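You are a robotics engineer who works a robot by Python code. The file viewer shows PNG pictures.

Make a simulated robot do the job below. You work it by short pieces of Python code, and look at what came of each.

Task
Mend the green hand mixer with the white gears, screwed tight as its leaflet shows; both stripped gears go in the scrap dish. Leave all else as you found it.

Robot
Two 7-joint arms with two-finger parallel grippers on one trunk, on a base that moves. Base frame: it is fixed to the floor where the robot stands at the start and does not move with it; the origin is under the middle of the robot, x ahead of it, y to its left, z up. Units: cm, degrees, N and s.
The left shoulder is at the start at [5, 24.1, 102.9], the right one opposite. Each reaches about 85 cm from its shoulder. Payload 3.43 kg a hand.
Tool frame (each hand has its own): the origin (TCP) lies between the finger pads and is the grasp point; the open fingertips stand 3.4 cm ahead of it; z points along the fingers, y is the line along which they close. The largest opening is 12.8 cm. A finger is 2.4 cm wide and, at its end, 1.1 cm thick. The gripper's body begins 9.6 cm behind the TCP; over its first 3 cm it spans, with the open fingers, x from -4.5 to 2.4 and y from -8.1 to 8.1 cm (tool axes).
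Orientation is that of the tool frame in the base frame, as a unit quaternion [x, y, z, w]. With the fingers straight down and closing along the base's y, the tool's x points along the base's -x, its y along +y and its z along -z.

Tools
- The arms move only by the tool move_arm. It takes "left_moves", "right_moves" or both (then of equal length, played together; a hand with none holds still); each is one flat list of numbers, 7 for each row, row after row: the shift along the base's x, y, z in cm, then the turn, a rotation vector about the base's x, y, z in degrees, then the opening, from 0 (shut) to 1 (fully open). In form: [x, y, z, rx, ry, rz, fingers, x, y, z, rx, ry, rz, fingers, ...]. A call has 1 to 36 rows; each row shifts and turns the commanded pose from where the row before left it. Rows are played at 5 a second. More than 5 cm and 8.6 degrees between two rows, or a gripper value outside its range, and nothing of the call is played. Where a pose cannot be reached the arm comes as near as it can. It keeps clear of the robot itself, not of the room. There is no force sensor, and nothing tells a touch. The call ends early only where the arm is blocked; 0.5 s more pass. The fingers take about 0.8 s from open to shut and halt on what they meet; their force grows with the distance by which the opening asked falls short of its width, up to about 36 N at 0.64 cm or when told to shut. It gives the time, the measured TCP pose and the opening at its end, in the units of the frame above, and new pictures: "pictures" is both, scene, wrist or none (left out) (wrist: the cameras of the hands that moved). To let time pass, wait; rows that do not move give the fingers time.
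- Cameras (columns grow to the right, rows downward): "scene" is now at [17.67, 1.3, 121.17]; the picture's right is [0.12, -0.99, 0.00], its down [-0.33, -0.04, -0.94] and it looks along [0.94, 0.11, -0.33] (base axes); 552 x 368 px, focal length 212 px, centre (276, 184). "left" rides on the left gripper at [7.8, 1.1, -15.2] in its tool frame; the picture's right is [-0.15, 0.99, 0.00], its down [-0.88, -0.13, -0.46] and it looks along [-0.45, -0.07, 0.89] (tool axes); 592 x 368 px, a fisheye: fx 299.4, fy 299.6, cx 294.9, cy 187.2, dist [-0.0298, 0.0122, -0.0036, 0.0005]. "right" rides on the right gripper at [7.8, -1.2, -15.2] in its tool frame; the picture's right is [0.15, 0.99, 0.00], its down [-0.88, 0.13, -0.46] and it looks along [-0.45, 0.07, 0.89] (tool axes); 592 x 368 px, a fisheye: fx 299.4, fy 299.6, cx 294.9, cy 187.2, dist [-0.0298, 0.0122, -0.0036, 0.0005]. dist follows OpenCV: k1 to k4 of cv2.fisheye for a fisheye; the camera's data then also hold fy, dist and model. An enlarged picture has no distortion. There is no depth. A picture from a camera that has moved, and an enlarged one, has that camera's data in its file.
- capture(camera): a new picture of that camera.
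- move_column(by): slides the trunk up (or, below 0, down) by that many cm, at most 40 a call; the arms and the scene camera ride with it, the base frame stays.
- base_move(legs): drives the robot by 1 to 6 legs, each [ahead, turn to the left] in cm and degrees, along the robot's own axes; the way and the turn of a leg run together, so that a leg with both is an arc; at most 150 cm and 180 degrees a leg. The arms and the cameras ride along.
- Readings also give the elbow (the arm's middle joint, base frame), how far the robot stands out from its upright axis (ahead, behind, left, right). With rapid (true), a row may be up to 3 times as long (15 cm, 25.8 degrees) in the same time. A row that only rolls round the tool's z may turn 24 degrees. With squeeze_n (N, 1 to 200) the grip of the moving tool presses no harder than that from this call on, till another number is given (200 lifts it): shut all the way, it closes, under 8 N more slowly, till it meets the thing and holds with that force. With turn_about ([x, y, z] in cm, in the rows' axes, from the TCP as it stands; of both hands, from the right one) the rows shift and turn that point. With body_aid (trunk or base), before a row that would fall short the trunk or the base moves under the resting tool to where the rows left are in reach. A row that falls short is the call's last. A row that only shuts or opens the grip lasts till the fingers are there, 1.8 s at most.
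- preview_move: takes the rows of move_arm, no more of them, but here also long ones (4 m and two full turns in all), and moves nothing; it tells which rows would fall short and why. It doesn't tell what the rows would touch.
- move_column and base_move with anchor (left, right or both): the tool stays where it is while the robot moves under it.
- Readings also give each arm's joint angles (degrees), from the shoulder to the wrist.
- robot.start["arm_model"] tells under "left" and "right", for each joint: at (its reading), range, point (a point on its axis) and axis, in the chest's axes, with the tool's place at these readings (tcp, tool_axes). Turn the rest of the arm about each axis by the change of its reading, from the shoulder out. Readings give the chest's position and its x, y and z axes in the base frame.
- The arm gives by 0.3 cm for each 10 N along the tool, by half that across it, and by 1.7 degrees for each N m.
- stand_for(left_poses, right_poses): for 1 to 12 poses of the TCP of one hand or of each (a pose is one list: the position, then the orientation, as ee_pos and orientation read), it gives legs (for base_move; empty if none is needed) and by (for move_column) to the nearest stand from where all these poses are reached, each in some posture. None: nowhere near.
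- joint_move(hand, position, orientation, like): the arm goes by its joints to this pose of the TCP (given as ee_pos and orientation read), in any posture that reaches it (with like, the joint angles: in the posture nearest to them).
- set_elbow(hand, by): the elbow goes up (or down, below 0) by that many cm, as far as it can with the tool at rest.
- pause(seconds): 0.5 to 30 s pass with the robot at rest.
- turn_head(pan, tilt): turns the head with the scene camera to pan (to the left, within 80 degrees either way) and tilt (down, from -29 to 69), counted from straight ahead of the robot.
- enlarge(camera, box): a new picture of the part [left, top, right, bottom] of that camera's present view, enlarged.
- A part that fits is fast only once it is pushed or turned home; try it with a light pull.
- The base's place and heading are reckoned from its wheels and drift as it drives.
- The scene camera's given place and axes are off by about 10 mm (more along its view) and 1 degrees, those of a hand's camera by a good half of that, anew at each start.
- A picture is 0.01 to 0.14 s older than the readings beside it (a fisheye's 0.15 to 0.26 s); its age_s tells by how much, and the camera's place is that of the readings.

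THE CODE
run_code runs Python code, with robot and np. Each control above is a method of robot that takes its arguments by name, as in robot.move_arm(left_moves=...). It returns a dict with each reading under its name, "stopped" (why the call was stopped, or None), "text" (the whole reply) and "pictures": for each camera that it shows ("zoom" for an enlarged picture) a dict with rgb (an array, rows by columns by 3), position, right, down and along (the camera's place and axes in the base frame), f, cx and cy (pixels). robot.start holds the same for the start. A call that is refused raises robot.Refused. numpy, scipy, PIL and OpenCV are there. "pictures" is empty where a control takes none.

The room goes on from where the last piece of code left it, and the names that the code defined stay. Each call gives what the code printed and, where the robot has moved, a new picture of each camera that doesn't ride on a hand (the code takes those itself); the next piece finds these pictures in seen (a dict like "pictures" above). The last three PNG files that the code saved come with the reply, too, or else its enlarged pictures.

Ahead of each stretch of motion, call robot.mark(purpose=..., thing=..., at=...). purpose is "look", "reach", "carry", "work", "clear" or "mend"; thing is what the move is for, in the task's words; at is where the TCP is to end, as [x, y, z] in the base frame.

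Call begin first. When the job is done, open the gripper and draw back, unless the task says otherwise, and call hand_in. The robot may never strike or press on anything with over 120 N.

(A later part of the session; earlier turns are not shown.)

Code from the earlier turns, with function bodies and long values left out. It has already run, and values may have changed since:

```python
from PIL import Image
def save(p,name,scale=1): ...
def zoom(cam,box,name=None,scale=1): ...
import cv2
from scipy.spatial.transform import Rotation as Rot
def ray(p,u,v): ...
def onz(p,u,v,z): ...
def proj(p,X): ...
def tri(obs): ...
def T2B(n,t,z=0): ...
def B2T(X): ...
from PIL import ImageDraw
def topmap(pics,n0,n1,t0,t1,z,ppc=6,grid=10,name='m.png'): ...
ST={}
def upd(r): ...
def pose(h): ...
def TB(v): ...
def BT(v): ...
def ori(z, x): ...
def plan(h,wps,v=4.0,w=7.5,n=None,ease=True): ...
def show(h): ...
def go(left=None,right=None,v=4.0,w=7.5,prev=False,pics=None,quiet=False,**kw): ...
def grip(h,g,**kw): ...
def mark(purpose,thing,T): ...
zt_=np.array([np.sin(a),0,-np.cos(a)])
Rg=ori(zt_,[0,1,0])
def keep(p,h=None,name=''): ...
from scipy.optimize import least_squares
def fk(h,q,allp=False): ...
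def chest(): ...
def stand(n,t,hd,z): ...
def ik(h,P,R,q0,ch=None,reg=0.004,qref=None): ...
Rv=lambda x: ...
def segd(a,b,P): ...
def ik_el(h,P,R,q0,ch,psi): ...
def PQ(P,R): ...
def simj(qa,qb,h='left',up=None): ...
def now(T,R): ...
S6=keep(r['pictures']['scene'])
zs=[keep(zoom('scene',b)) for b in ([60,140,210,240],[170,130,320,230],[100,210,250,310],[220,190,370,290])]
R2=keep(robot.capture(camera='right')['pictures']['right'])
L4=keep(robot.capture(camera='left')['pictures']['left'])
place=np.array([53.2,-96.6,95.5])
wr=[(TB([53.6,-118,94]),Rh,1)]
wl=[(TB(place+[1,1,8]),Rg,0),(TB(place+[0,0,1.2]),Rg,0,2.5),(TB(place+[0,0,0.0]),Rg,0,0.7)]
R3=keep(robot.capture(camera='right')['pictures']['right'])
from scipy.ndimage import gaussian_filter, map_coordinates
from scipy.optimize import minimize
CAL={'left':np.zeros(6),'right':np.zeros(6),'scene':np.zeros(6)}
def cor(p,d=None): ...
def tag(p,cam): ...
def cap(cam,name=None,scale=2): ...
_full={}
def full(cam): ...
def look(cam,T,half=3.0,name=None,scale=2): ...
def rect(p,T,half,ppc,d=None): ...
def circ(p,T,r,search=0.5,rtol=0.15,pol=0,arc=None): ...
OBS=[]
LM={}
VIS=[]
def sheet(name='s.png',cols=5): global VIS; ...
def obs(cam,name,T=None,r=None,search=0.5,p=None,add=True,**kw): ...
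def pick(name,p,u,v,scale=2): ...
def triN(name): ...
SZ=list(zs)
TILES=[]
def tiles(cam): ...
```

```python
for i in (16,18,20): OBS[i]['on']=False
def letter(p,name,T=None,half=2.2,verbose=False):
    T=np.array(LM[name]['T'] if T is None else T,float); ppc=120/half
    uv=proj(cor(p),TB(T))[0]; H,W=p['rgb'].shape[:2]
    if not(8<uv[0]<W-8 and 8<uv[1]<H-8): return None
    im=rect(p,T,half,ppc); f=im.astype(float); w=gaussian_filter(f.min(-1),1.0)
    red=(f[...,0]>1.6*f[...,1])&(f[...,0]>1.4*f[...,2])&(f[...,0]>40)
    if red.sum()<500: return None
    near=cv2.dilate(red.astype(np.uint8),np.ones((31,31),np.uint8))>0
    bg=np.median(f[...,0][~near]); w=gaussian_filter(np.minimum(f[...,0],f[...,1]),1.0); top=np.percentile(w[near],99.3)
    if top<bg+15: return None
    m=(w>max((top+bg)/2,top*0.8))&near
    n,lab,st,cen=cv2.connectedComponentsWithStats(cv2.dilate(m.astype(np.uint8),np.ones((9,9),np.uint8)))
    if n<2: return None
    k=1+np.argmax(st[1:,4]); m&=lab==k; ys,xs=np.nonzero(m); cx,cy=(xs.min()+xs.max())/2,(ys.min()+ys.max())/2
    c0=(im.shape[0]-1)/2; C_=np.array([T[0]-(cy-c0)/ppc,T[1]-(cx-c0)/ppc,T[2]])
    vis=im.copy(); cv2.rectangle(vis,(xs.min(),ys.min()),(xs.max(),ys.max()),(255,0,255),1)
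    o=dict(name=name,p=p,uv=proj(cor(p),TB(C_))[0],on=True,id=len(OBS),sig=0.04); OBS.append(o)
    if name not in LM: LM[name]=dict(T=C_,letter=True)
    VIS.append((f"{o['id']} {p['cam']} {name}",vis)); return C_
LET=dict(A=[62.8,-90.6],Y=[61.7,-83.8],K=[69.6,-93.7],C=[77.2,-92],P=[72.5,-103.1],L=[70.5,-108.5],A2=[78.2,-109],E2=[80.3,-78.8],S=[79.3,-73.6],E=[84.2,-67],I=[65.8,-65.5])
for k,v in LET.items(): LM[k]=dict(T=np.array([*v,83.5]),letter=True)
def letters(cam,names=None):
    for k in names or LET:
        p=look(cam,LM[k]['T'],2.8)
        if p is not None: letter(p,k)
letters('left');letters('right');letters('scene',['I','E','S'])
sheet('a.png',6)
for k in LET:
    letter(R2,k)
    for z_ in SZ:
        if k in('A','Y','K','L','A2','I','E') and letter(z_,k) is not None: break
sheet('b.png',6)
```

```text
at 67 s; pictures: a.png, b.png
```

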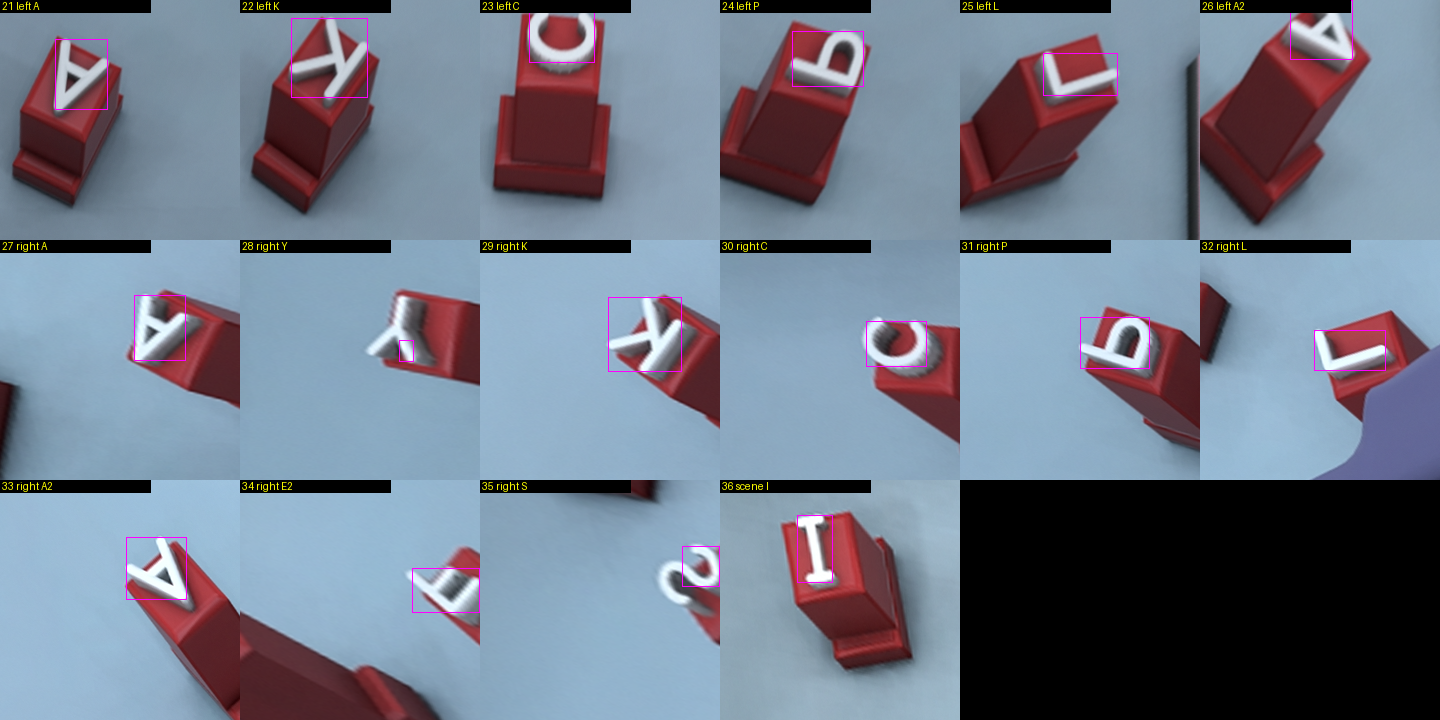

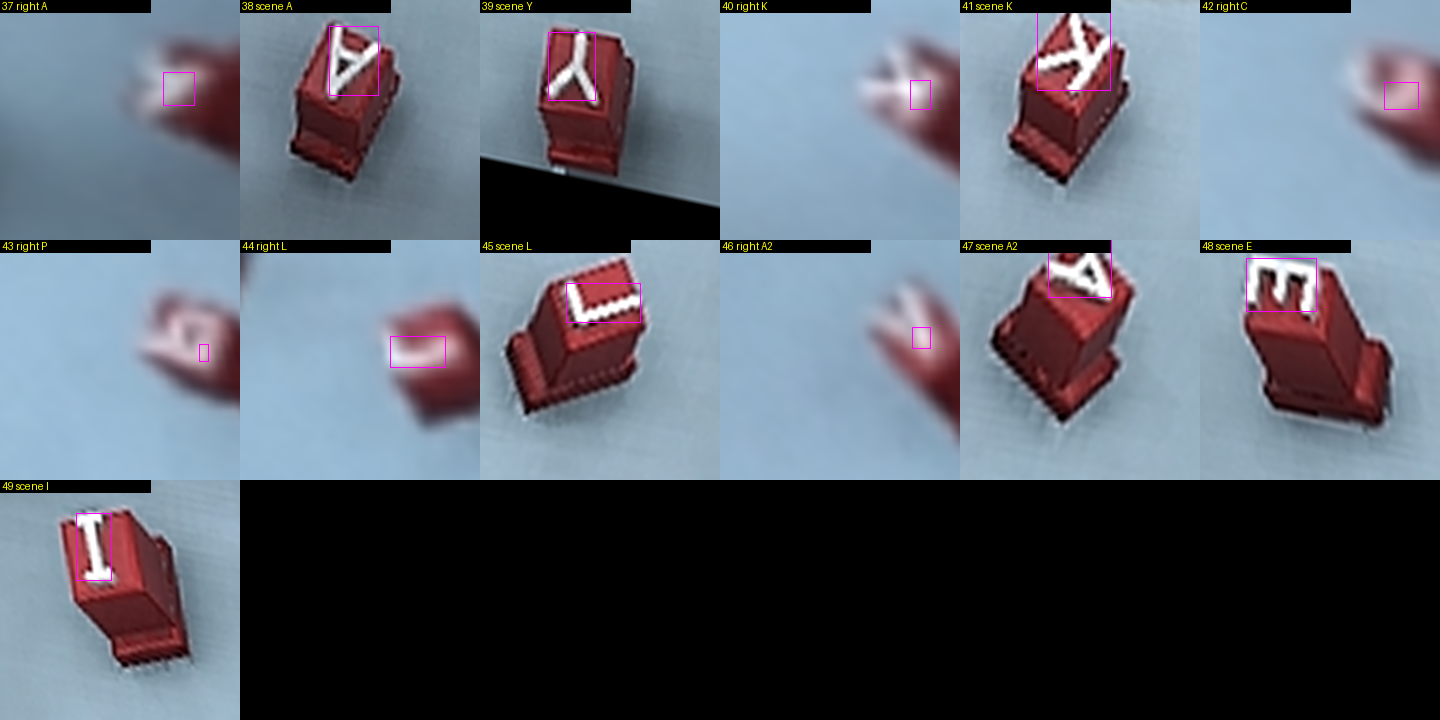

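```python
def off(*ids):
    for i in ids: OBS[i]['on']=False
off(23,26,28,30,34,35,37,40,41,42,43,44,46,47); OBS[19]['sig']=0.08
ZG=[list(LET),['h1','h2','h3','h4','h5','h6'],['sn1','sf1']]
TOOL=[]   # (cam, dir in camera axes, point in tool frame, sigma)
CAMS=['left','right','scene']; VN={}
def camdir(p,uv):
    o,d=ray(p,*uv); return np.array([d@p['right'],d@p['down'],d@p['along']])
def vkey(p): return (p['cam'],tuple(np.round(p['position'],2)),tuple(np.round(p['along'],3)))
def BA(verbose=True,thr=0.06,fixcal=False):
    O=[o for o in OBS if o['on']]; names=sorted({o['name'] for o in O}); views=sorted({vkey(o['p']) for o in O})
    li=np.array([names.index(o['name']) for o in O]); vi=np.array([views.index(vkey(o['p'])) for o in O]); ci=np.array([CAMS.index(o['p']['cam']) for o in O])
    A=np.array([np.stack([o['p']['right'],o['p']['down'],o['p']['along']],1) for o in O]); P0=np.array([o['p']['position'] for o in O],float)
    D=np.array([camdir(o['p'],o['uv']) for o in O]); sg=np.array([o.get('sig',0.02) for o in O])
    nl,nv=len(names),len(views); L0_=np.array([TB(LM[n]['T']) for n in names])
    pri=np.array([[.35,.35,.45,.35,.35,.35]]*2+[[.6,.6,1.0,.6,.6,.6]]); vs=np.array([.045,.045,.045,.05,.05,.05])
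    zg=[[names.index(n) for n in g if n in names] for g in ZG]; zg=[g for g in zg if len(g)>1]
    def unp(x): return x[:18].reshape(3,6),x[18:18+6*nv].reshape(nv,6),x[18+6*nv:].reshape(nl,3)
    def err(x):
        cal,vn,L=unp(x); d=cal[ci]+vn[vi]
        o=P0+np.einsum('nij,nj->ni',A,d[:,:3]); Dc=Rot.from_rotvec(np.radians(d[:,3:])).apply(D); dw=np.einsum('nij,nj->ni',A,Dc)
        return np.cross(L[li]-o,dw)
    def f(x):
        cal,vn,L=unp(x); e=err(x)/sg[:,None]; n=np.linalg.norm(e,axis=1,keepdims=True); e=e/(1+(n/3)**2)**.25
        r=[e.ravel(),(cal/pri).ravel(),(vn/vs).ravel(),((L-L0_)/5).ravel()]
        for g in zg: r.append((L[g,2]-L[g,2].mean())/0.03)
        for cam,dc,X,s in TOOL:
            k=CAMS.index(cam); Ac,pc=MOUNT[cam]
            r.append(np.cross(X-pc-Ac@cal[k,:3],Ac@Rot.from_rotvec(np.radians(cal[k,3:])).apply(dc))/s)
        return np.concatenate(r)
    x0=np.r_[np.concatenate([CAL[c] for c in CAMS]),np.zeros(6*nv),L0_.ravel()]
    s=least_squares(f,x0,method='lm'); cal,vn,L=unp(s.x); sd=np.sqrt(np.diag(np.linalg.inv(s.jac.T@s.jac))); cs,_,Ls=unp(sd)
    for k,c in enumerate(CAMS):
        CAL[c]=cal[k].copy()
        if verbose: print(c,cal[k],'+-',cs[k])
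    for k,v in enumerate(views): VN[v]=vn[k]
    for k,n in enumerate(names): LM[n]['T']=BT(L[k]); LM[n]['sd']=Ls[k]
    e=np.linalg.norm(err(s.x),axis=1)
    if verbose:
        print('rms',np.sqrt((e**2).mean()).round(3),'view noise',np.sqrt((vn**2).mean(0)).round(3),'big:',[(o['id'],o['name'],round(x,2)) for o,x in zip(O,e) if x>thr])
    return names
def lm(*ns):
    for n in ns: print(n,LM[n]['T'],'+-',LM[n].get('sd'))
MOUNT={}
for cam in('left','right'):
    F=full(cam); p,R=pose(cam); MOUNT[cam]=(R.as_matrix().T@np.stack([F['right'],F['down'],F['along']],1),R.inv().apply(F['position']-p)); print(MOUNT[cam])
lm(*BA())
```

```text
(array([[-0.14, -0.88, -0.45],
       [ 0.99, -0.13, -0.06],
       [-0.  , -0.45,  0.89]]), array([  7.71,   1.23, -15.26]))
(array([[ 0.15, -0.88, -0.45],
       [ 0.99,  0.13,  0.07],
       [-0.  , -0.46,  0.89]]), array([  7.82,  -1.21, -15.32]))
left [ 0.04 -0.05  0.66 -0.17 -0.02 -0.07] +- [0.25 0.28 0.3  0.26 0.27 0.24]
right [-0.1  -0.25 -0.55  0.24  0.06 -0.42] +- [0.25 0.32 0.33 0.25 0.24 0.23]
scene [-0.21  0.15 -0.6  -0.17  0.1   0.32] +- [0.35 0.39 0.48 0.36 0.32 0.29]
rms 0.008 view noise [0.   0.   0.   0.01 0.01 0.  ] big: []
A [ 63.49 -90.21  83.54] +- [0.28 0.36 0.41]
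A2 [  79.47 -108.99   83.53] +- [0.45 0.32 0.41]
E [ 85.45 -66.    83.53] +- [0.44 0.75 0.41]
I [ 66.56 -64.59  83.53] +- [0.33 0.66 0.41]
K [ 70.42 -93.39  83.53] +- [0.32 0.37 0.41]
L [  71.07 -108.43   83.53] +- [0.36 0.29 0.41]
P [  73.28 -102.92   83.53] +- [0.37 0.32 0.41]
Y [ 62.33 -82.96  83.53] +- [0.29 0.42 0.41]
h1 [ 72.82 -81.73  83.35] +- [0.33 0.6  0.44]
h2 [ 72.77 -76.84  83.35] +- [0.33 0.68 0.44]
or1 [ 53.55 -89.37  90.94] +- [0.31 0.32 0.65]
sf1 [ 56.54 -93.94  89.37] +- [0.26 0.32 0.35]
sn1 [ 50.73 -93.6   89.37] +- [0.26 0.28 0.35]
wh1 [  53.69 -102.56   90.49] +- [0.25 0.26 0.33]
at 67 s; pictures: none, as the robot has not moved
```

```python
TPL={}
def pinkch(im):
    f=im.astype(np.float32)+1; x=(f[...,0]-f[...,1])/(f[...,0]+f[...,1]); ok=f[...,0]>0.75*np.percentile(f[...,0],80)
    return gaussian_filter((np.clip((x+0.02)/0.1,0,1)*ok).astype(np.float32),1.5)
def pink(p,name,sig=0.03):
    T=LM[name]['T']; ppc=40; uv=proj(cor(p),TB(T))[0]; H,W=p['rgb'].shape[:2]
    if not(8<uv[0]<W-8 and 8<uv[1]<H-8): return
    im=rect(p,T,2.5,ppc); ch=pinkch(im); c0=(im.shape[0]-1)/2
    if name not in TPL: TPL[name]=ch[60:140,60:140].copy(); cx=cy=c0; s=1
    else:
        m=cv2.matchTemplate(ch,TPL[name],cv2.TM_CCOEFF_NORMED); y,x=np.unravel_index(m.argmax(),m.shape); s=m[y,x]
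        if s<0.85 or not(0<x<m.shape[1]-1 and 0<y<m.shape[0]-1): return
        cx=x+39.5+0.5*(m[y,x-1]-m[y,x+1])/(m[y,x-1]-2*m[y,x]+m[y,x+1]); cy=y+39.5+0.5*(m[y-1,x]-m[y+1,x])/(m[y-1,x]-2*m[y,x]+m[y+1,x])
    C_=np.array([T[0]-(cy-c0)/ppc,T[1]-(cx-c0)/ppc,T[2]]); vis=im.copy(); cv2.drawMarker(vis,(int(round(cx)),int(round(cy))),(255,255,0),cv2.MARKER_CROSS,14)
    o=dict(name=name,p=p,uv=proj(cor(p),TB(C_))[0],on=True,id=len(OBS),sig=sig); OBS.append(o); VIS.append((f"{o['id']} {p['cam']} {name} {s:.2f}",vis)); return C_
PK=dict(p1=[56,-104.3],p2=[67.4,-104.2],p3=[55.2,-112],p4=[72.6,-111.8],p5=[84.3,-112.9],p6=[51,-112.2])
for k,v in PK.items(): LM[k]=dict(T=np.array([*v,82.0]))
ZG.append(list(PK))
def pinks(cam,names=None):
    for k in names or PK:
        p=look(cam,LM[k]['T'],3.2)
        if p is not None: pink(p,k)
pinks('right',['p1','p2','p3','p6']); pinks('left',['p2','p4','p5']); pinks('scene')
for k in PK:
    pink(R2,k,0.06); pink(SZ[3],k,0.05)
for k in ('p1','p3','p5'): pink(L4,k,0.06)
sheet('a.png',6)
```

```text
at 67 s; pictures: a.png
```

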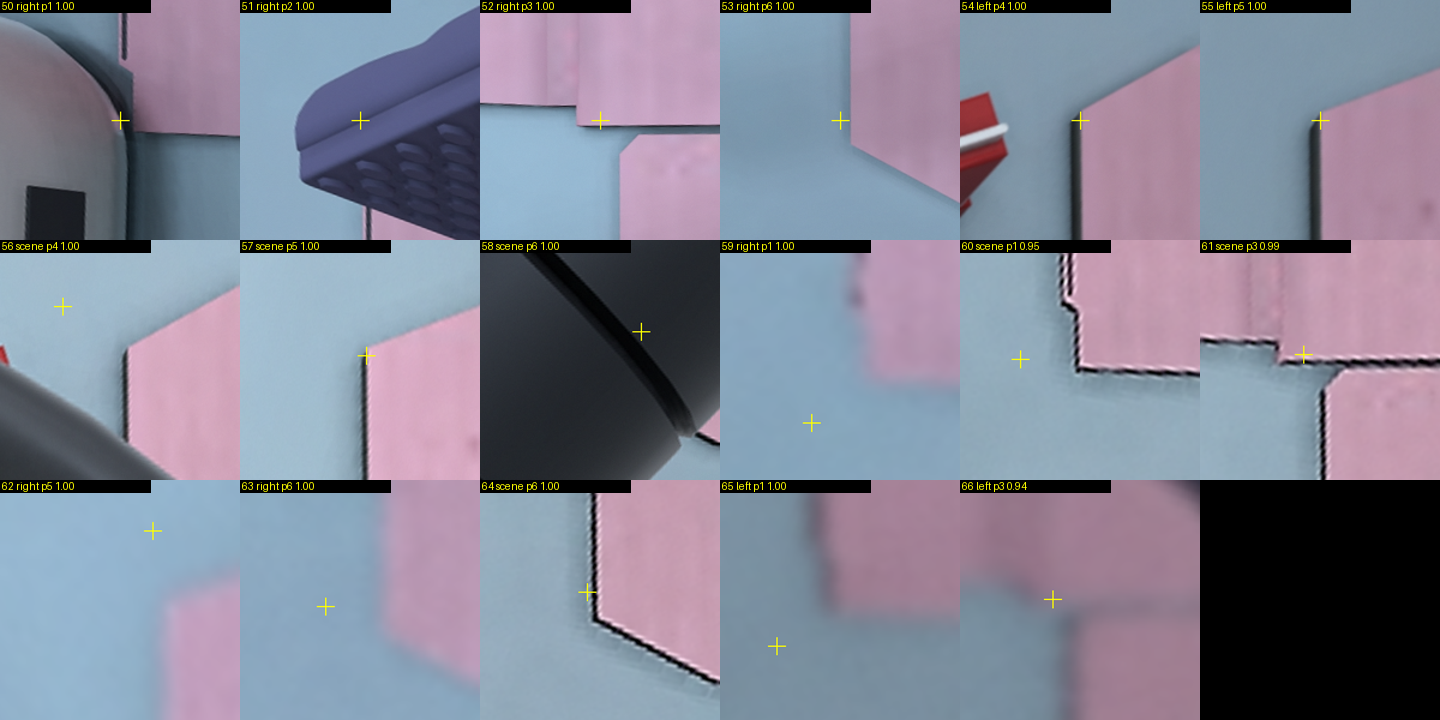

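```python
def fix(i,x,y,half=2.5,T=None):
    o=OBS[i]; T=LM[o['name']]['T'] if T is None else T; s=120/half
    o['uv']=proj(cor(o['p']),TB([T[0]-(y-119.5)/s,T[1]-(x-119.5)/s,T[2]]))[0]
fix(50,133,131);fix(59,145,141);fix(60,120,129);fix(65,113,132)
fix(52,97,125);fix(61,80,121);off(66)
fix(53,131,144);fix(63,144,153);fix(64,119,138)
fix(54,121,111);fix(56,129,109);fix(55,121,114);fix(57,129,108);fix(62,164,121);off(51,58)
OBS[50]['sig']=0.04
lm(*BA())
```

```text
left [ 0.25  0.23  0.55 -0.49 -0.02  0.16] +- [0.23 0.21 0.23 0.2  0.15 0.17]
right [-0.17 -0.4  -0.58  0.5   0.37 -0.43] +- [0.24 0.28 0.25 0.2  0.16 0.19]
scene [ 0.01 -0.11 -0.67 -0.18  0.24  0.6 ] +- [0.29 0.28 0.36 0.2  0.26 0.23]
rms 0.014 view noise [0.02 0.01 0.01 0.01 0.02 0.01] big: []
A [ 63.35 -90.6   84.23] +- [0.26 0.24 0.3 ]
A2 [  79.02 -109.18   84.23] +- [0.39 0.24 0.3 ]
E [ 85.25 -66.72  84.23] +- [0.38 0.53 0.3 ]
I [ 66.56 -65.2   84.23] +- [0.29 0.46 0.3 ]
K [ 70.18 -93.77  84.23] +- [0.29 0.25 0.3 ]
L [  70.74 -108.65   84.23] +- [0.32 0.21 0.29]
P [  72.95 -103.19   84.23] +- [0.32 0.22 0.29]
Y [ 62.25 -83.39  84.23] +- [0.26 0.29 0.3 ]
h1 [ 73.12 -81.05  83.49] +- [0.3  0.44 0.38]
h2 [ 73.09 -76.06  83.49] +- [0.3  0.51 0.39]
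or1 [ 53.54 -89.69  91.56] +- [0.27 0.22 0.5 ]
p1 [  55.75 -104.56   82.4 ] +- [0.25 0.21 0.31]
p3 [  55.08 -111.45   82.39] +- [0.25 0.21 0.31]
p4 [  72.72 -112.31   82.4 ] +- [0.35 0.21 0.31]
p5 [  84.38 -113.48   82.4 ] +- [0.43 0.23 0.31]
p6 [  50.52 -112.39   82.4 ] +- [0.25 0.22 0.31]
sf1 [ 56.5  -94.18  89.87] +- [0.25 0.23 0.26]
sn1 [ 50.76 -93.87  89.87] +- [0.24 0.21 0.26]
wh1 [  53.65 -102.79   90.98] +- [0.24 0.2  0.25]
at 67 s; pictures: none, as the robot has not moved
```

```python
b=np.radians(19); zh=np.array([0,np.cos(b),-np.sin(b)]); Rh=ori(zh,[0,0,1])
HOLD=np.array([53.63,-101.7,85.2]); RV=Rv([0,1,0])
wl=[(None,None,0.35),(TB(place-zt_*3.5),Rg,0.35,2.5),(TB([53.55,-89.4,99.5]),RV,0.3)]
wr=[(TB(HOLD-zh*7+[0,0,0.5]),Rh,0.95),(TB(HOLD),Rh,0.92,2.2)]
r=go(left=wl,right=wr,prev=True)
if 'every row is in reach' in r['text']:
    mark('clear','the green hand mixer (handle)',place); grip('left',0.35)
    mark('reach','the orange button, and the lower housing to hold it',[53.55,-89.4,99.5])
    go(left=wl[1:],right=wr)
    cap('left','a.png');cap('right','b.png')
```

```text
8 rows every row is in reach
left gap 4.48 None
left T [ 53.49 -89.36  99.42] z [ 0.   -0.01 -1.  ] x [ 0.    1.   -0.01] gap 3.89 q [91.0, 18.0, -89.5, 119.3, 91.0, -90.0, 15.1] elb [ 59.24 -59.49 122.68]
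right T [  53.57 -101.81   85.36] z [ 0.    0.95 -0.32] x [-0.    0.32  0.95] gap 11.81 q [64.9, 58.7, -116.9, 100.8, -2.9, 39.3, -136.0] elb [  39.43 -139.95  114.15]
at 71 s; pictures: scene, a.png, b.png
```

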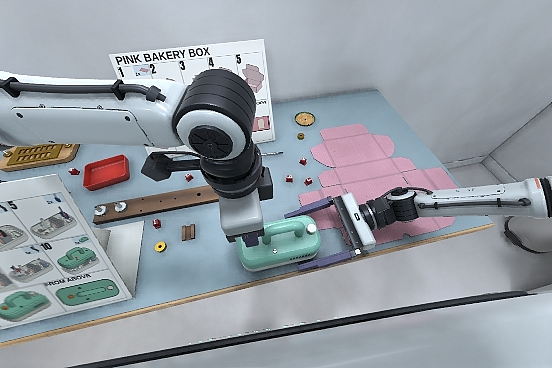

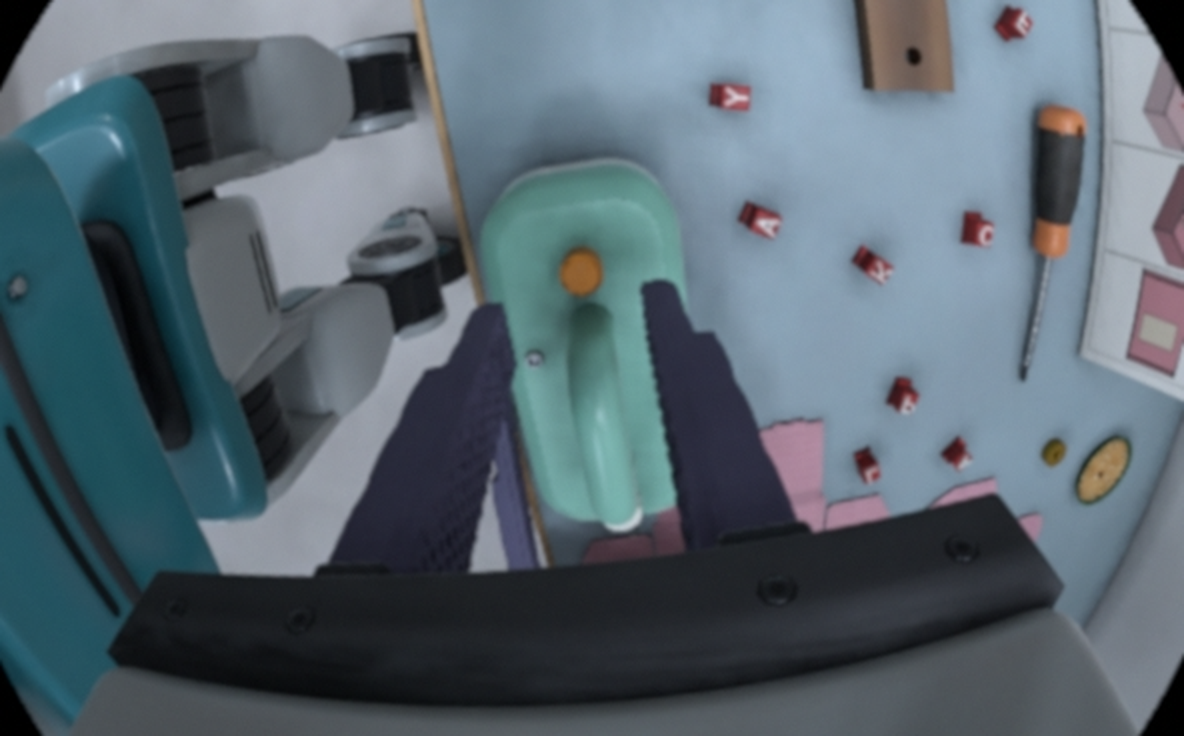

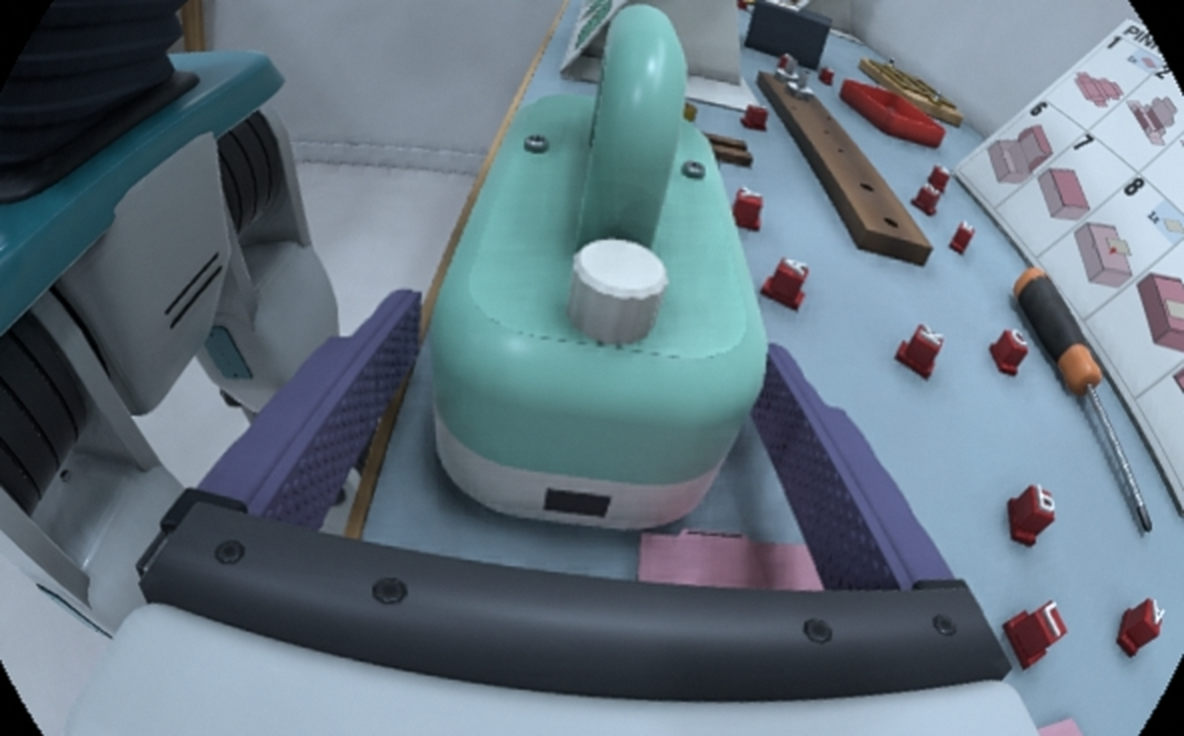

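```python
tiles('left');tiles('right')
letters('left',['A','Y','K','C','P','L','A2','E2']);letters('right',['A','Y','K','C','P','L','A2']);letters('scene',['L','A2','I','P','E'])
sheet('a.png',7)
for n in('or','wh','sn','sf'): LM[n+'2']=dict(LM[n+'1'])
ZG.append(['sn2','sf2'])
obs('left','or2',r=0.7,rtol=0.08);obs('left','sn2',r=0.29,rtol=0.1);obs('left','h1',r=0.55)
obs('right','wh2',r=0.86,rtol=0.08);obs('right','sn2',r=0.29,rtol=0.1);obs('right','sf2',r=0.29,rtol=0.1,search=0.7);obs('right','h1',r=0.55);obs('right','h2',r=0.55)
obs('scene','wh2',r=0.86,rtol=0.08);obs('scene','sn2',r=0.29,rtol=0.1);obs('scene','sf2',r=0.29,rtol=0.1,search=0.7);obs('scene','h1',r=0.55);obs('scene','h2',r=0.55)
sheet('b.png',5)
look('scene',[53.6,-98,86],12,'c.png')
```

```text
86 left or2 [ 53.47 -89.44  91.56] r 0.68 s 2.43
87 left sn2 [ 50.61 -93.66  89.87] r 0.279 s 5.93
88 left h1 [ 73.   -81.3   83.49] r 0.561 s 4.8
89 right wh2 [  53.45 -103.06   90.98] r 0.926 s 5.63
90 right sn2 [ 50.64 -94.37  89.87] r 0.266 s 2.3
91 right sf2 [ 56.23 -94.44  89.87] r 0.277 s 4.37
92 right h1 [ 73.06 -81.12  83.49] r 0.56 s 4.53
93 right h2 [ 73.01 -76.14  83.49] r 0.558 s 4.29
94 scene wh2 [  53.46 -102.81   90.98] r 0.946 s 4.64
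95 scene sn2 [ 50.56 -93.86  89.87] r 0.284 s 7.16
96 scene sf2 [ 56.35 -93.85  89.87] r 0.257 s 3.74
97 scene h1 [ 73.1  -81.39  83.49] r 0.581 s 1.79
98 scene h2 [ 73.13 -76.32  83.49] r 0.559 s 5.02
at 71 s; pictures: a.png, b.png, c.png
```

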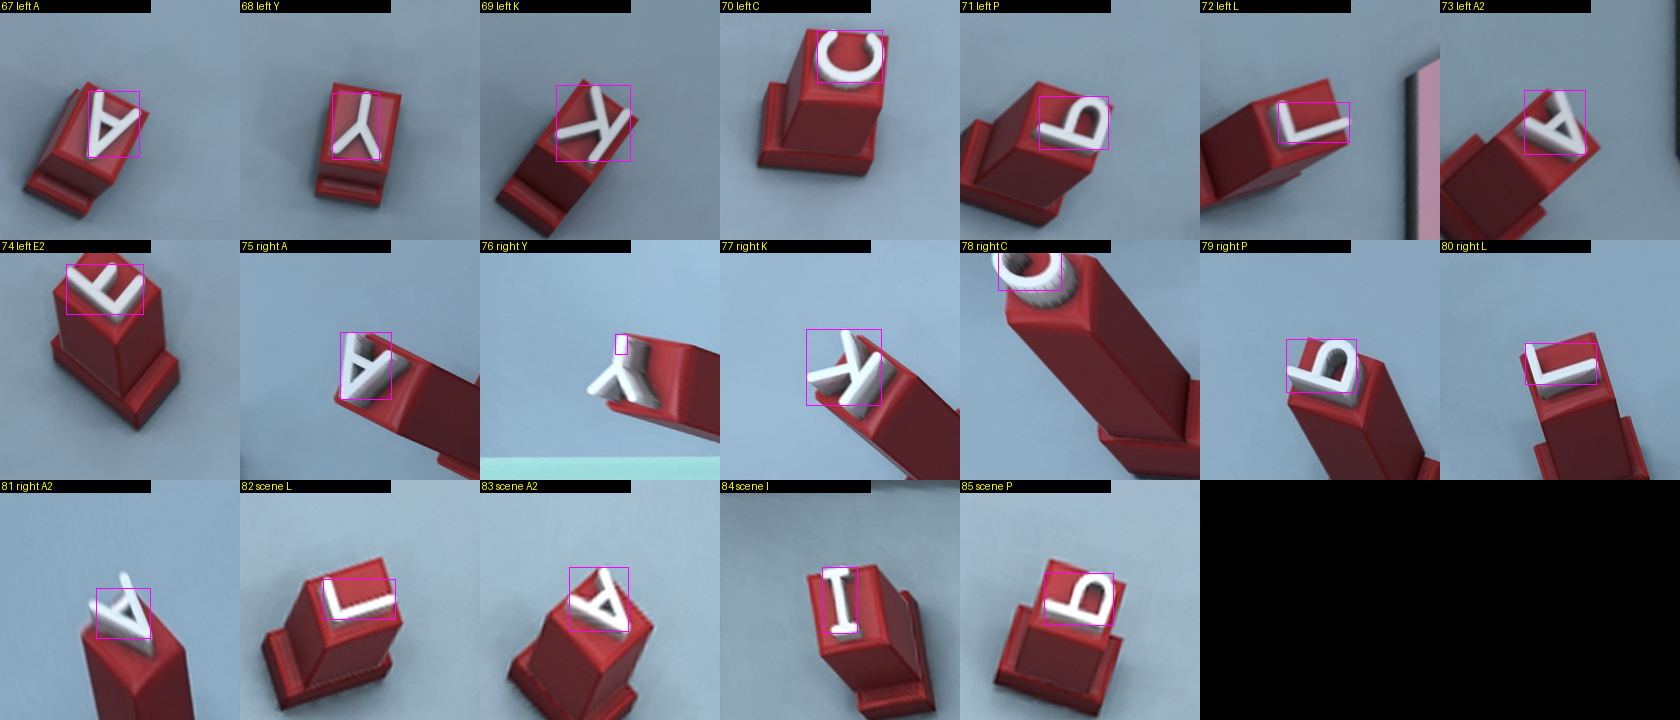

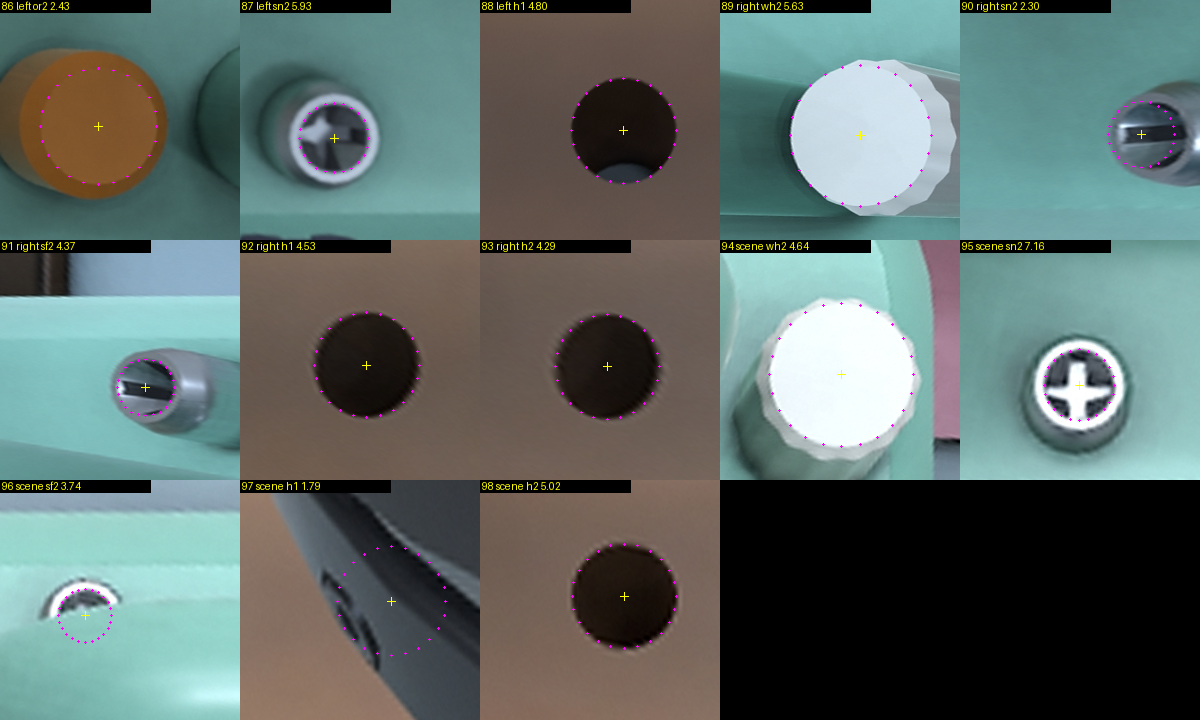

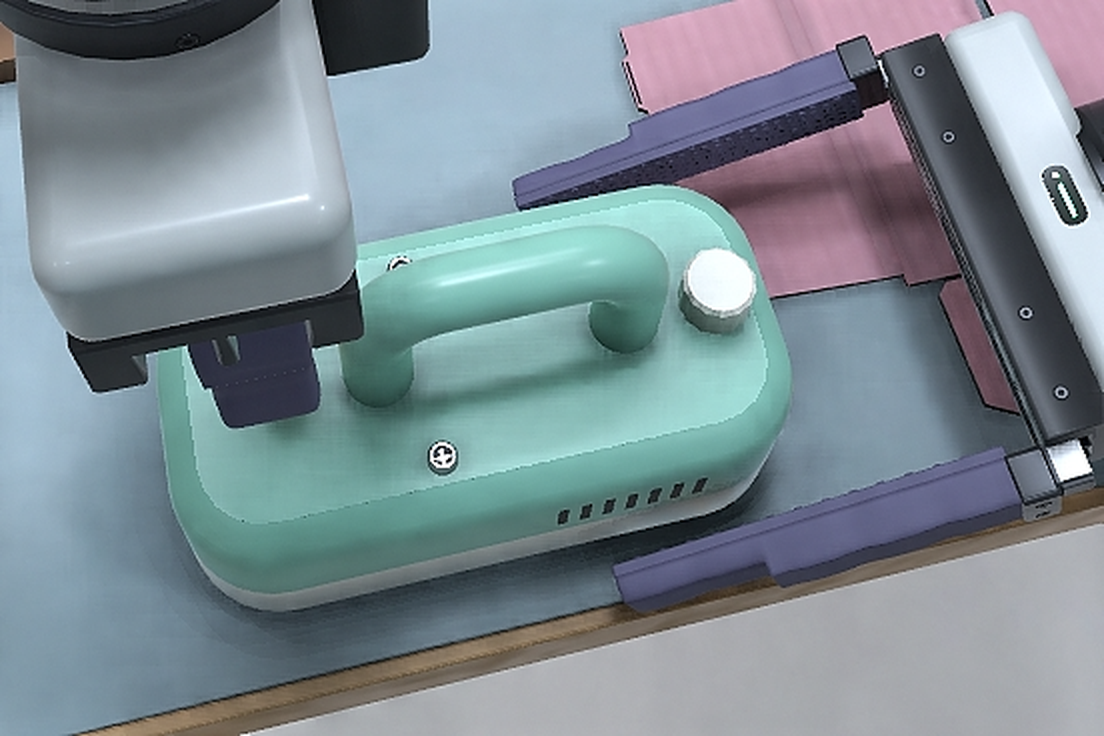

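```python
off(76,78,81,90,96,97); OBS[94]['sig']=0.03
lm(*BA())
GS={}
for cam,bx in (('left',[(88,304),(150,310),(388,294),(480,274)]),('right',[(115,275),(195,295),(409,315),(472,312)])):
    GS[cam]=[tag(zoom(cam,[u-18,v-18,u+18,v+18]),cam) for u,v in bx]
im=Image.new('RGB',(1184,592))
for j,cam in enumerate(GS):
    for i,p in enumerate(GS[cam]):
        a=np.clip(p['rgb'].astype(float)*(3.5 if cam=='left' else 2),0,255).astype(np.uint8)
        im.paste(Image.fromarray(a).resize((296,296)),(i*296,j*296))
im.save('a.png'); print(p['rgb'].shape)
GSS=look('scene',[53.6,-111,91],7.5,'b.png')
```

```text
left [ 0.22  0.23  0.41 -0.43 -0.02  0.08] +- [0.18 0.17 0.15 0.15 0.13 0.13]
right [-0.2  -0.47 -0.56  0.54  0.39 -0.54] +- [0.18 0.19 0.16 0.14 0.11 0.14]
scene [-0.12 -0.09 -0.82 -0.22  0.24  0.46] +- [0.24 0.21 0.2  0.16 0.2  0.13]
rms 0.014 view noise [0.02 0.02 0.01 0.01 0.02 0.01] big: []
A [ 63.29 -90.45  84.24] +- [0.17 0.18 0.17]
A2 [  79.02 -109.05   84.25] +- [0.21 0.18 0.17]
C [ 77.85 -91.88  84.25] +- [0.2  0.18 0.17]
E [ 85.1  -66.52  84.25] +- [0.22 0.27 0.17]
E2 [ 81.   -78.5   84.25] +- [0.2  0.2  0.17]
I [ 66.4  -65.04  84.25] +- [0.19 0.24 0.17]
K [ 70.14 -93.62  84.25] +- [0.18 0.18 0.17]
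L [  70.73 -108.53   84.25] +- [0.19 0.18 0.17]
P [  72.93 -103.06   84.25] +- [0.19 0.17 0.17]
Y [ 62.13 -83.25  84.25] +- [0.18 0.18 0.17]
h1 [ 72.91 -81.21  83.69] +- [0.18 0.18 0.18]
h2 [ 72.88 -76.21  83.68] +- [0.19 0.2  0.18]
or1 [ 53.49 -89.57  91.48] +- [0.22 0.19 0.46]
or2 [ 53.43 -89.45  91.49] +- [0.41 1.54 4.74]
p1 [  55.69 -104.48   82.42] +- [0.17 0.18 0.18]
p3 [  55.04 -111.38   82.41] +- [0.18 0.19 0.18]
p4 [  72.7  -112.19   82.41] +- [0.2  0.18 0.18]
p5 [  84.36 -113.33   82.42] +- [0.23 0.18 0.18]
p6 [  50.48 -112.33   82.42] +- [0.18 0.19 0.18]
sf1 [ 56.43 -94.06  89.88] +- [0.17 0.2  0.17]
sf2 [ 56.34 -93.68  89.66] +- [0.17 0.33 0.16]
sn1 [ 50.68 -93.76  89.88] +- [0.17 0.18 0.16]
sn2 [ 50.54 -93.76  89.66] +- [0.18 0.18 0.16]
wh1 [  53.59 -102.71   91.  ] +- [0.17 0.18 0.15]
wh2 [  53.45 -102.75   90.88] +- [0.17 0.18 0.16]
(592, 592, 3)
at 71 s; pictures: a.png, b.png
```

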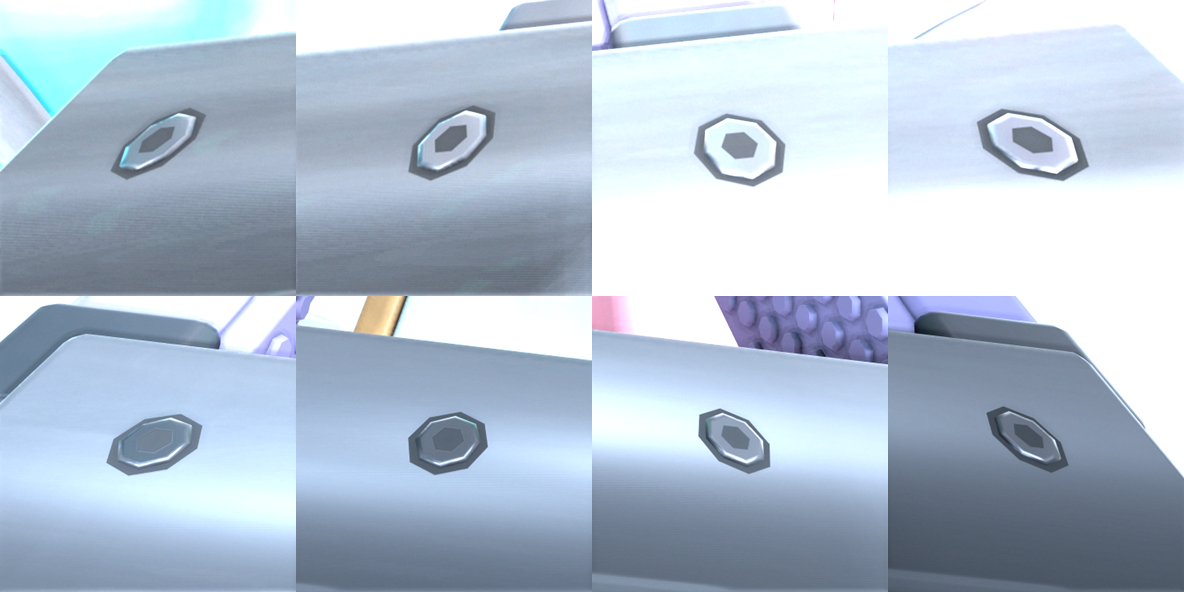

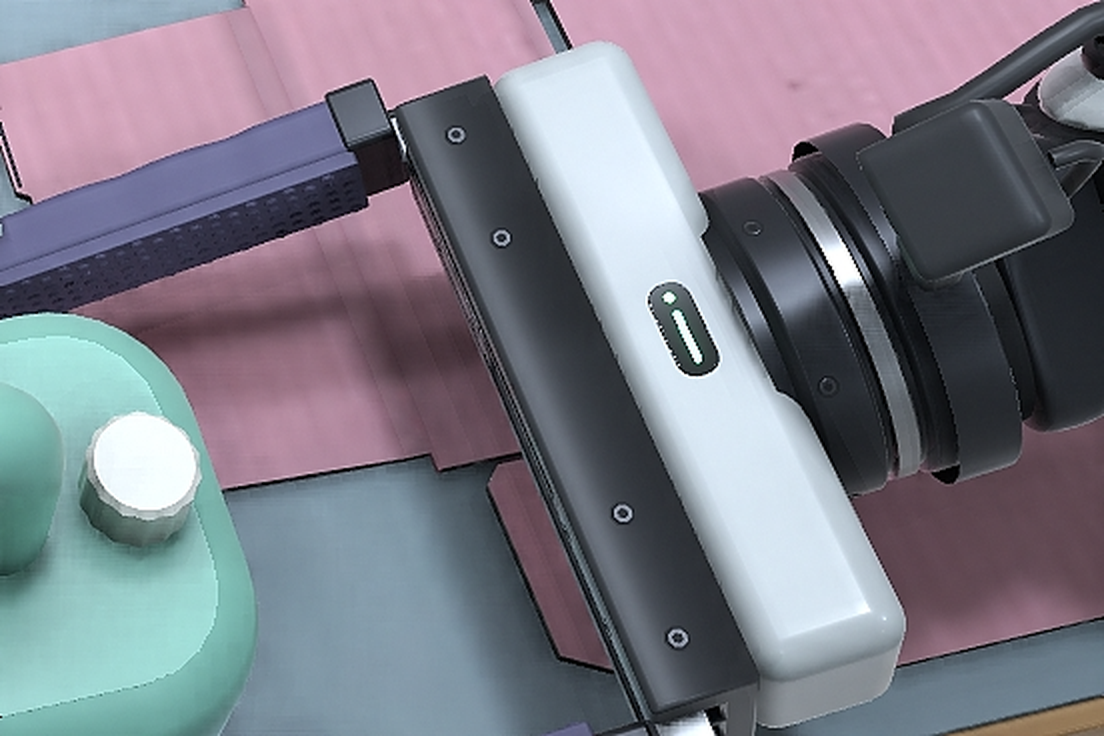

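```python
def mounts():
    for cam in('left','right'):
        seen_={}
        for o in OBS:
            p=o['p']
            if p['cam']==cam and 'st' in p and 'time' in p:
                R=Rot.from_quat(p['st'][cam+'_orientation']); seen_[vkey(p)]=(R.as_matrix().T@np.stack([p['right'],p['down'],p['along']],1),R.inv().apply(p['position']-p['st'][cam+'_ee_pos']))
        print(cam,[v[1] for v in seen_.values()])
mounts()
def nomA(s):
    al=np.array([-0.452,-0.0668*s,0.8895]);al/=np.linalg.norm(al); rt=np.cross(al,[0,0,1.]); rt/=np.linalg.norm(rt); rt*=np.sign(rt[1]); return np.stack([rt,np.cross(al,rt),al],1)
for cam,s in(('left',1),('right',-1)):
    print(Rot.from_matrix(nomA(s).T@MOUNT[cam][0]).as_rotvec(degrees=True)); MOUNT[cam]=(nomA(s),np.array([7.78,1.15*s,-15.2]))
GOBS=[]  # (cam, camdir, k, None or (hand pose, picture))
for cam,uvs in(('left',[(158,143),(156,140),(148,145),(144,140)]),('right',[(154,144),(152,144),(143,141),(140,140)])):
    for k,(p,uv) in enumerate(zip(GS[cam],uvs)): GOBS.append((cam,camdir(p,(uv[0]*2+.5,uv[1]*2+.5)),k,None))
for k,uv in zip((3,2,1,0),[(456,134),(501,238),(622,513),(677,637)]): GOBS.append(('scene',camdir(GSS,(uv[0]/2-.25,uv[1]/2-.25)),k,(pose('right'),GSS)))
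GP=np.array([2.4,3.3,6.0,-10.7])
def BA(verbose=True,thr=0.06):
    global GP
    O=[o for o in OBS if o['on']]; names=sorted({o['name'] for o in O}); views=sorted({vkey(o['p']) for o in O})
    li=np.array([names.index(o['name']) for o in O]); vi=np.array([views.index(vkey(o['p'])) for o in O]); ci=np.array([CAMS.index(o['p']['cam']) for o in O])
    A=np.array([np.stack([o['p']['right'],o['p']['down'],o['p']['along']],1) for o in O]); P0=np.array([o['p']['position'] for o in O],float)
    D=np.array([camdir(o['p'],o['uv']) for o in O]); sg=np.array([o.get('sig',0.02) for o in O])
    nl,nv=len(names),len(views); L0_=np.array([TB(LM[n]['T']) for n in names])
    pri=np.array([[.35,.35,.45,.35,.35,.35]]*2+[[.6,.6,1.0,.6,.6,.6]]); vs=np.array([.045,.045,.045,.05,.05,.05])
    zg=[[names.index(n) for n in g if n in names] for g in ZG]; zg=[g for g in zg if len(g)>1]
    def unp(x): return x[:18].reshape(3,6),x[22:22+6*nv].reshape(nv,6),x[22+6*nv:].reshape(nl,3)
    def err(x):
        cal,vn,L=unp(x); d=cal[ci]+vn[vi]
        o=P0+np.einsum('nij,nj->ni',A,d[:,:3]); Dc=Rot.from_rotvec(np.radians(d[:,3:])).apply(D); dw=np.einsum('nij,nj->ni',A,Dc)
        return np.cross(L[li]-o,dw)
    def gerr(x):
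        cal=x[:18].reshape(3,6); g=x[18:22]; r=[]; Rc=Rot.from_rotvec(np.radians(cal[:,3:])).as_matrix()
        for cam,dc,k,ex in GOBS:
            j=CAMS.index(cam); X=np.array([g[0],[-g[2],-g[1],g[1],g[2]][k],g[3]]) if np.isscalar(k) else np.array(k,float)
            if ex is None: Ac,pc=MOUNT[cam]; s=0.01 if np.isscalar(k) else 0.05
            else:
                (hp,hR),p=ex; X=hp+hR.as_matrix()@X; Ac=np.stack([p['right'],p['down'],p['along']],1); pc=p['position']; s=0.1
            r.append(np.cross(X-pc-Ac@cal[j,:3],Ac@Rc[j]@dc)/s)
        return np.concatenate(r)
    def f(x):
        cal,vn,L=unp(x); e=err(x)/sg[:,None]; n=np.linalg.norm(e,axis=1,keepdims=True); e=e/(1+(n/3)**2)**.25
        r=[e.ravel(),(cal/pri).ravel(),(vn/vs).ravel(),((L-L0_)/5).ravel(),gerr(x),[(x[18]-2.4)/0.1]]
        for g in zg: r.append((L[g,2]-L[g,2].mean())/0.03)
        return np.concatenate(r)
    x0=np.r_[np.concatenate([CAL[c] for c in CAMS]),GP,np.zeros(6*nv),L0_.ravel()]
    s=least_squares(f,x0,method='lm'); cal,vn,L=unp(s.x); sd=np.sqrt(np.diag(np.linalg.inv(s.jac.T@s.jac))); cs,_,Ls=unp(sd); GP=s.x[18:22]
    for k,c in enumerate(CAMS):
        CAL[c]=cal[k].copy()
        if verbose: print(c,cal[k],'+-',cs[k])
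    for k,v in enumerate(views): VN[v]=vn[k]
    for k,n in enumerate(names): LM[n]['T']=BT(L[k]); LM[n]['sd']=Ls[k]
    e=np.linalg.norm(err(s.x),axis=1)
    if verbose:
        print('GP',GP,'gres',np.abs(gerr(s.x)).max().round(1),'rms',np.sqrt((e**2).mean()).round(3),'view noise',np.sqrt((vn**2).mean(0)).round(3),'big:',[(o['id'],o['name'],round(x,2)) for o,x in zip(O,e) if x>thr])
    return names
BA(); lm('h1','p1','A','or1','or2','wh1','wh2','sn1','sn2','sf1','sf2')
def toolpts(p,h,pts):
    P,R=np.array(p['st'][h+'_ee_pos']),Rot.from_quat(p['st'][h+'_orientation']); return BT(P+R.apply(pts))
def overlay(p,Ts,name,scale=2,col=(255,0,255),lines=()):
    im=Image.fromarray(p['rgb']).resize((p['rgb'].shape[1]*scale,p['rgb'].shape[0]*scale),Image.LANCZOS); d=ImageDraw.Draw(im)
    f=lambda T:(proj(cor(p),TB(np.atleast_2d(T)))+0.5)*scale-0.5
    if len(Ts):
        for u,v in f(Ts): d.line([u-6,v,u+6,v],fill=col); d.line([u,v-6,u,v+6],fill=col)
    for ln in lines: d.line([tuple(x) for x in f(ln)],fill=(255,255,0))
    if name: im.save(name)
    return im
g=ST['left_finger_gap']/2; tips=[[x,y,3.4] for x in(-1.2,1.2) for y in(-g,g)]
p=look('left',toolpts(full('left'),'left',[[0,0,3]])[0],3.6); overlay(p,toolpts(p,'left',tips),'a.png')
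p=look('scene',toolpts(full('left'),'left',[[0,0,3]])[0],3.6); overlay(p,toolpts(p,'left',[[x,-g-1.1,3.4] for x in(-1.2,1.2)]),'b.png')
g=ST['right_finger_gap']/2; tips=[[x,y,3.4] for x in(-1.2,1.2) for y in(-g,g)]
p=look('right',toolpts(full('right'),'right',[[0,0,3]])[0],8); overlay(p,toolpts(p,'right',tips),'c.png')
```

```text
left [array([  7.71,   1.23, -15.26]), array([  7.76,   1.13, -15.23])]
right [array([  7.82,  -1.21, -15.32]), array([  7.8 ,  -1.11, -15.27])]
[ 0.16  0.2  -0.05]
[0.1  0.06 0.07]
left [ 0.47  0.03  0.44 -0.56 -0.18  0.02] +- [0.02 0.07 0.09 0.13 0.08 0.06]
right [-0.06 -0.24 -0.51  0.62  0.36 -0.61] +- [0.02 0.07 0.1  0.1  0.09 0.07]
scene [-0.18 -0.25 -0.8  -0.32  0.28  0.44] +- [0.17 0.15 0.17 0.14 0.17 0.09]
GP [  2.36   2.89   5.26 -10.6 ] gres 0.8 rms 0.016 view noise [0.04 0.02 0.01 0.01 0.03 0.01] big: []
h1 [ 73.11 -81.17  83.52] +- [0.06 0.1  0.09]
p1 [  55.85 -104.53   82.23] +- [0.05 0.07 0.09]
A [ 63.48 -90.43  84.04] +- [0.05 0.07 0.08]
or1 [ 53.79 -89.52  90.94] +- [0.12 0.07 0.4 ]
or2 [ 53.63 -89.37  91.45] +- [0.36 1.55 4.74]
wh1 [  53.77 -102.77   90.83] +- [0.04 0.07 0.06]
wh2 [  53.62 -102.79   90.68] +- [0.04 0.07 0.07]
sn1 [ 50.83 -93.75  89.68] +- [0.04 0.06 0.07]
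sn2 [ 50.7  -93.76  89.46] +- [0.04 0.06 0.1 ]
sf1 [ 56.6  -94.03  89.68] +- [0.05 0.11 0.09]
sf2 [ 56.52 -93.66  89.46] +- [0.07 0.26 0.11]
at 71 s; pictures: a.png, b.png, c.png
```

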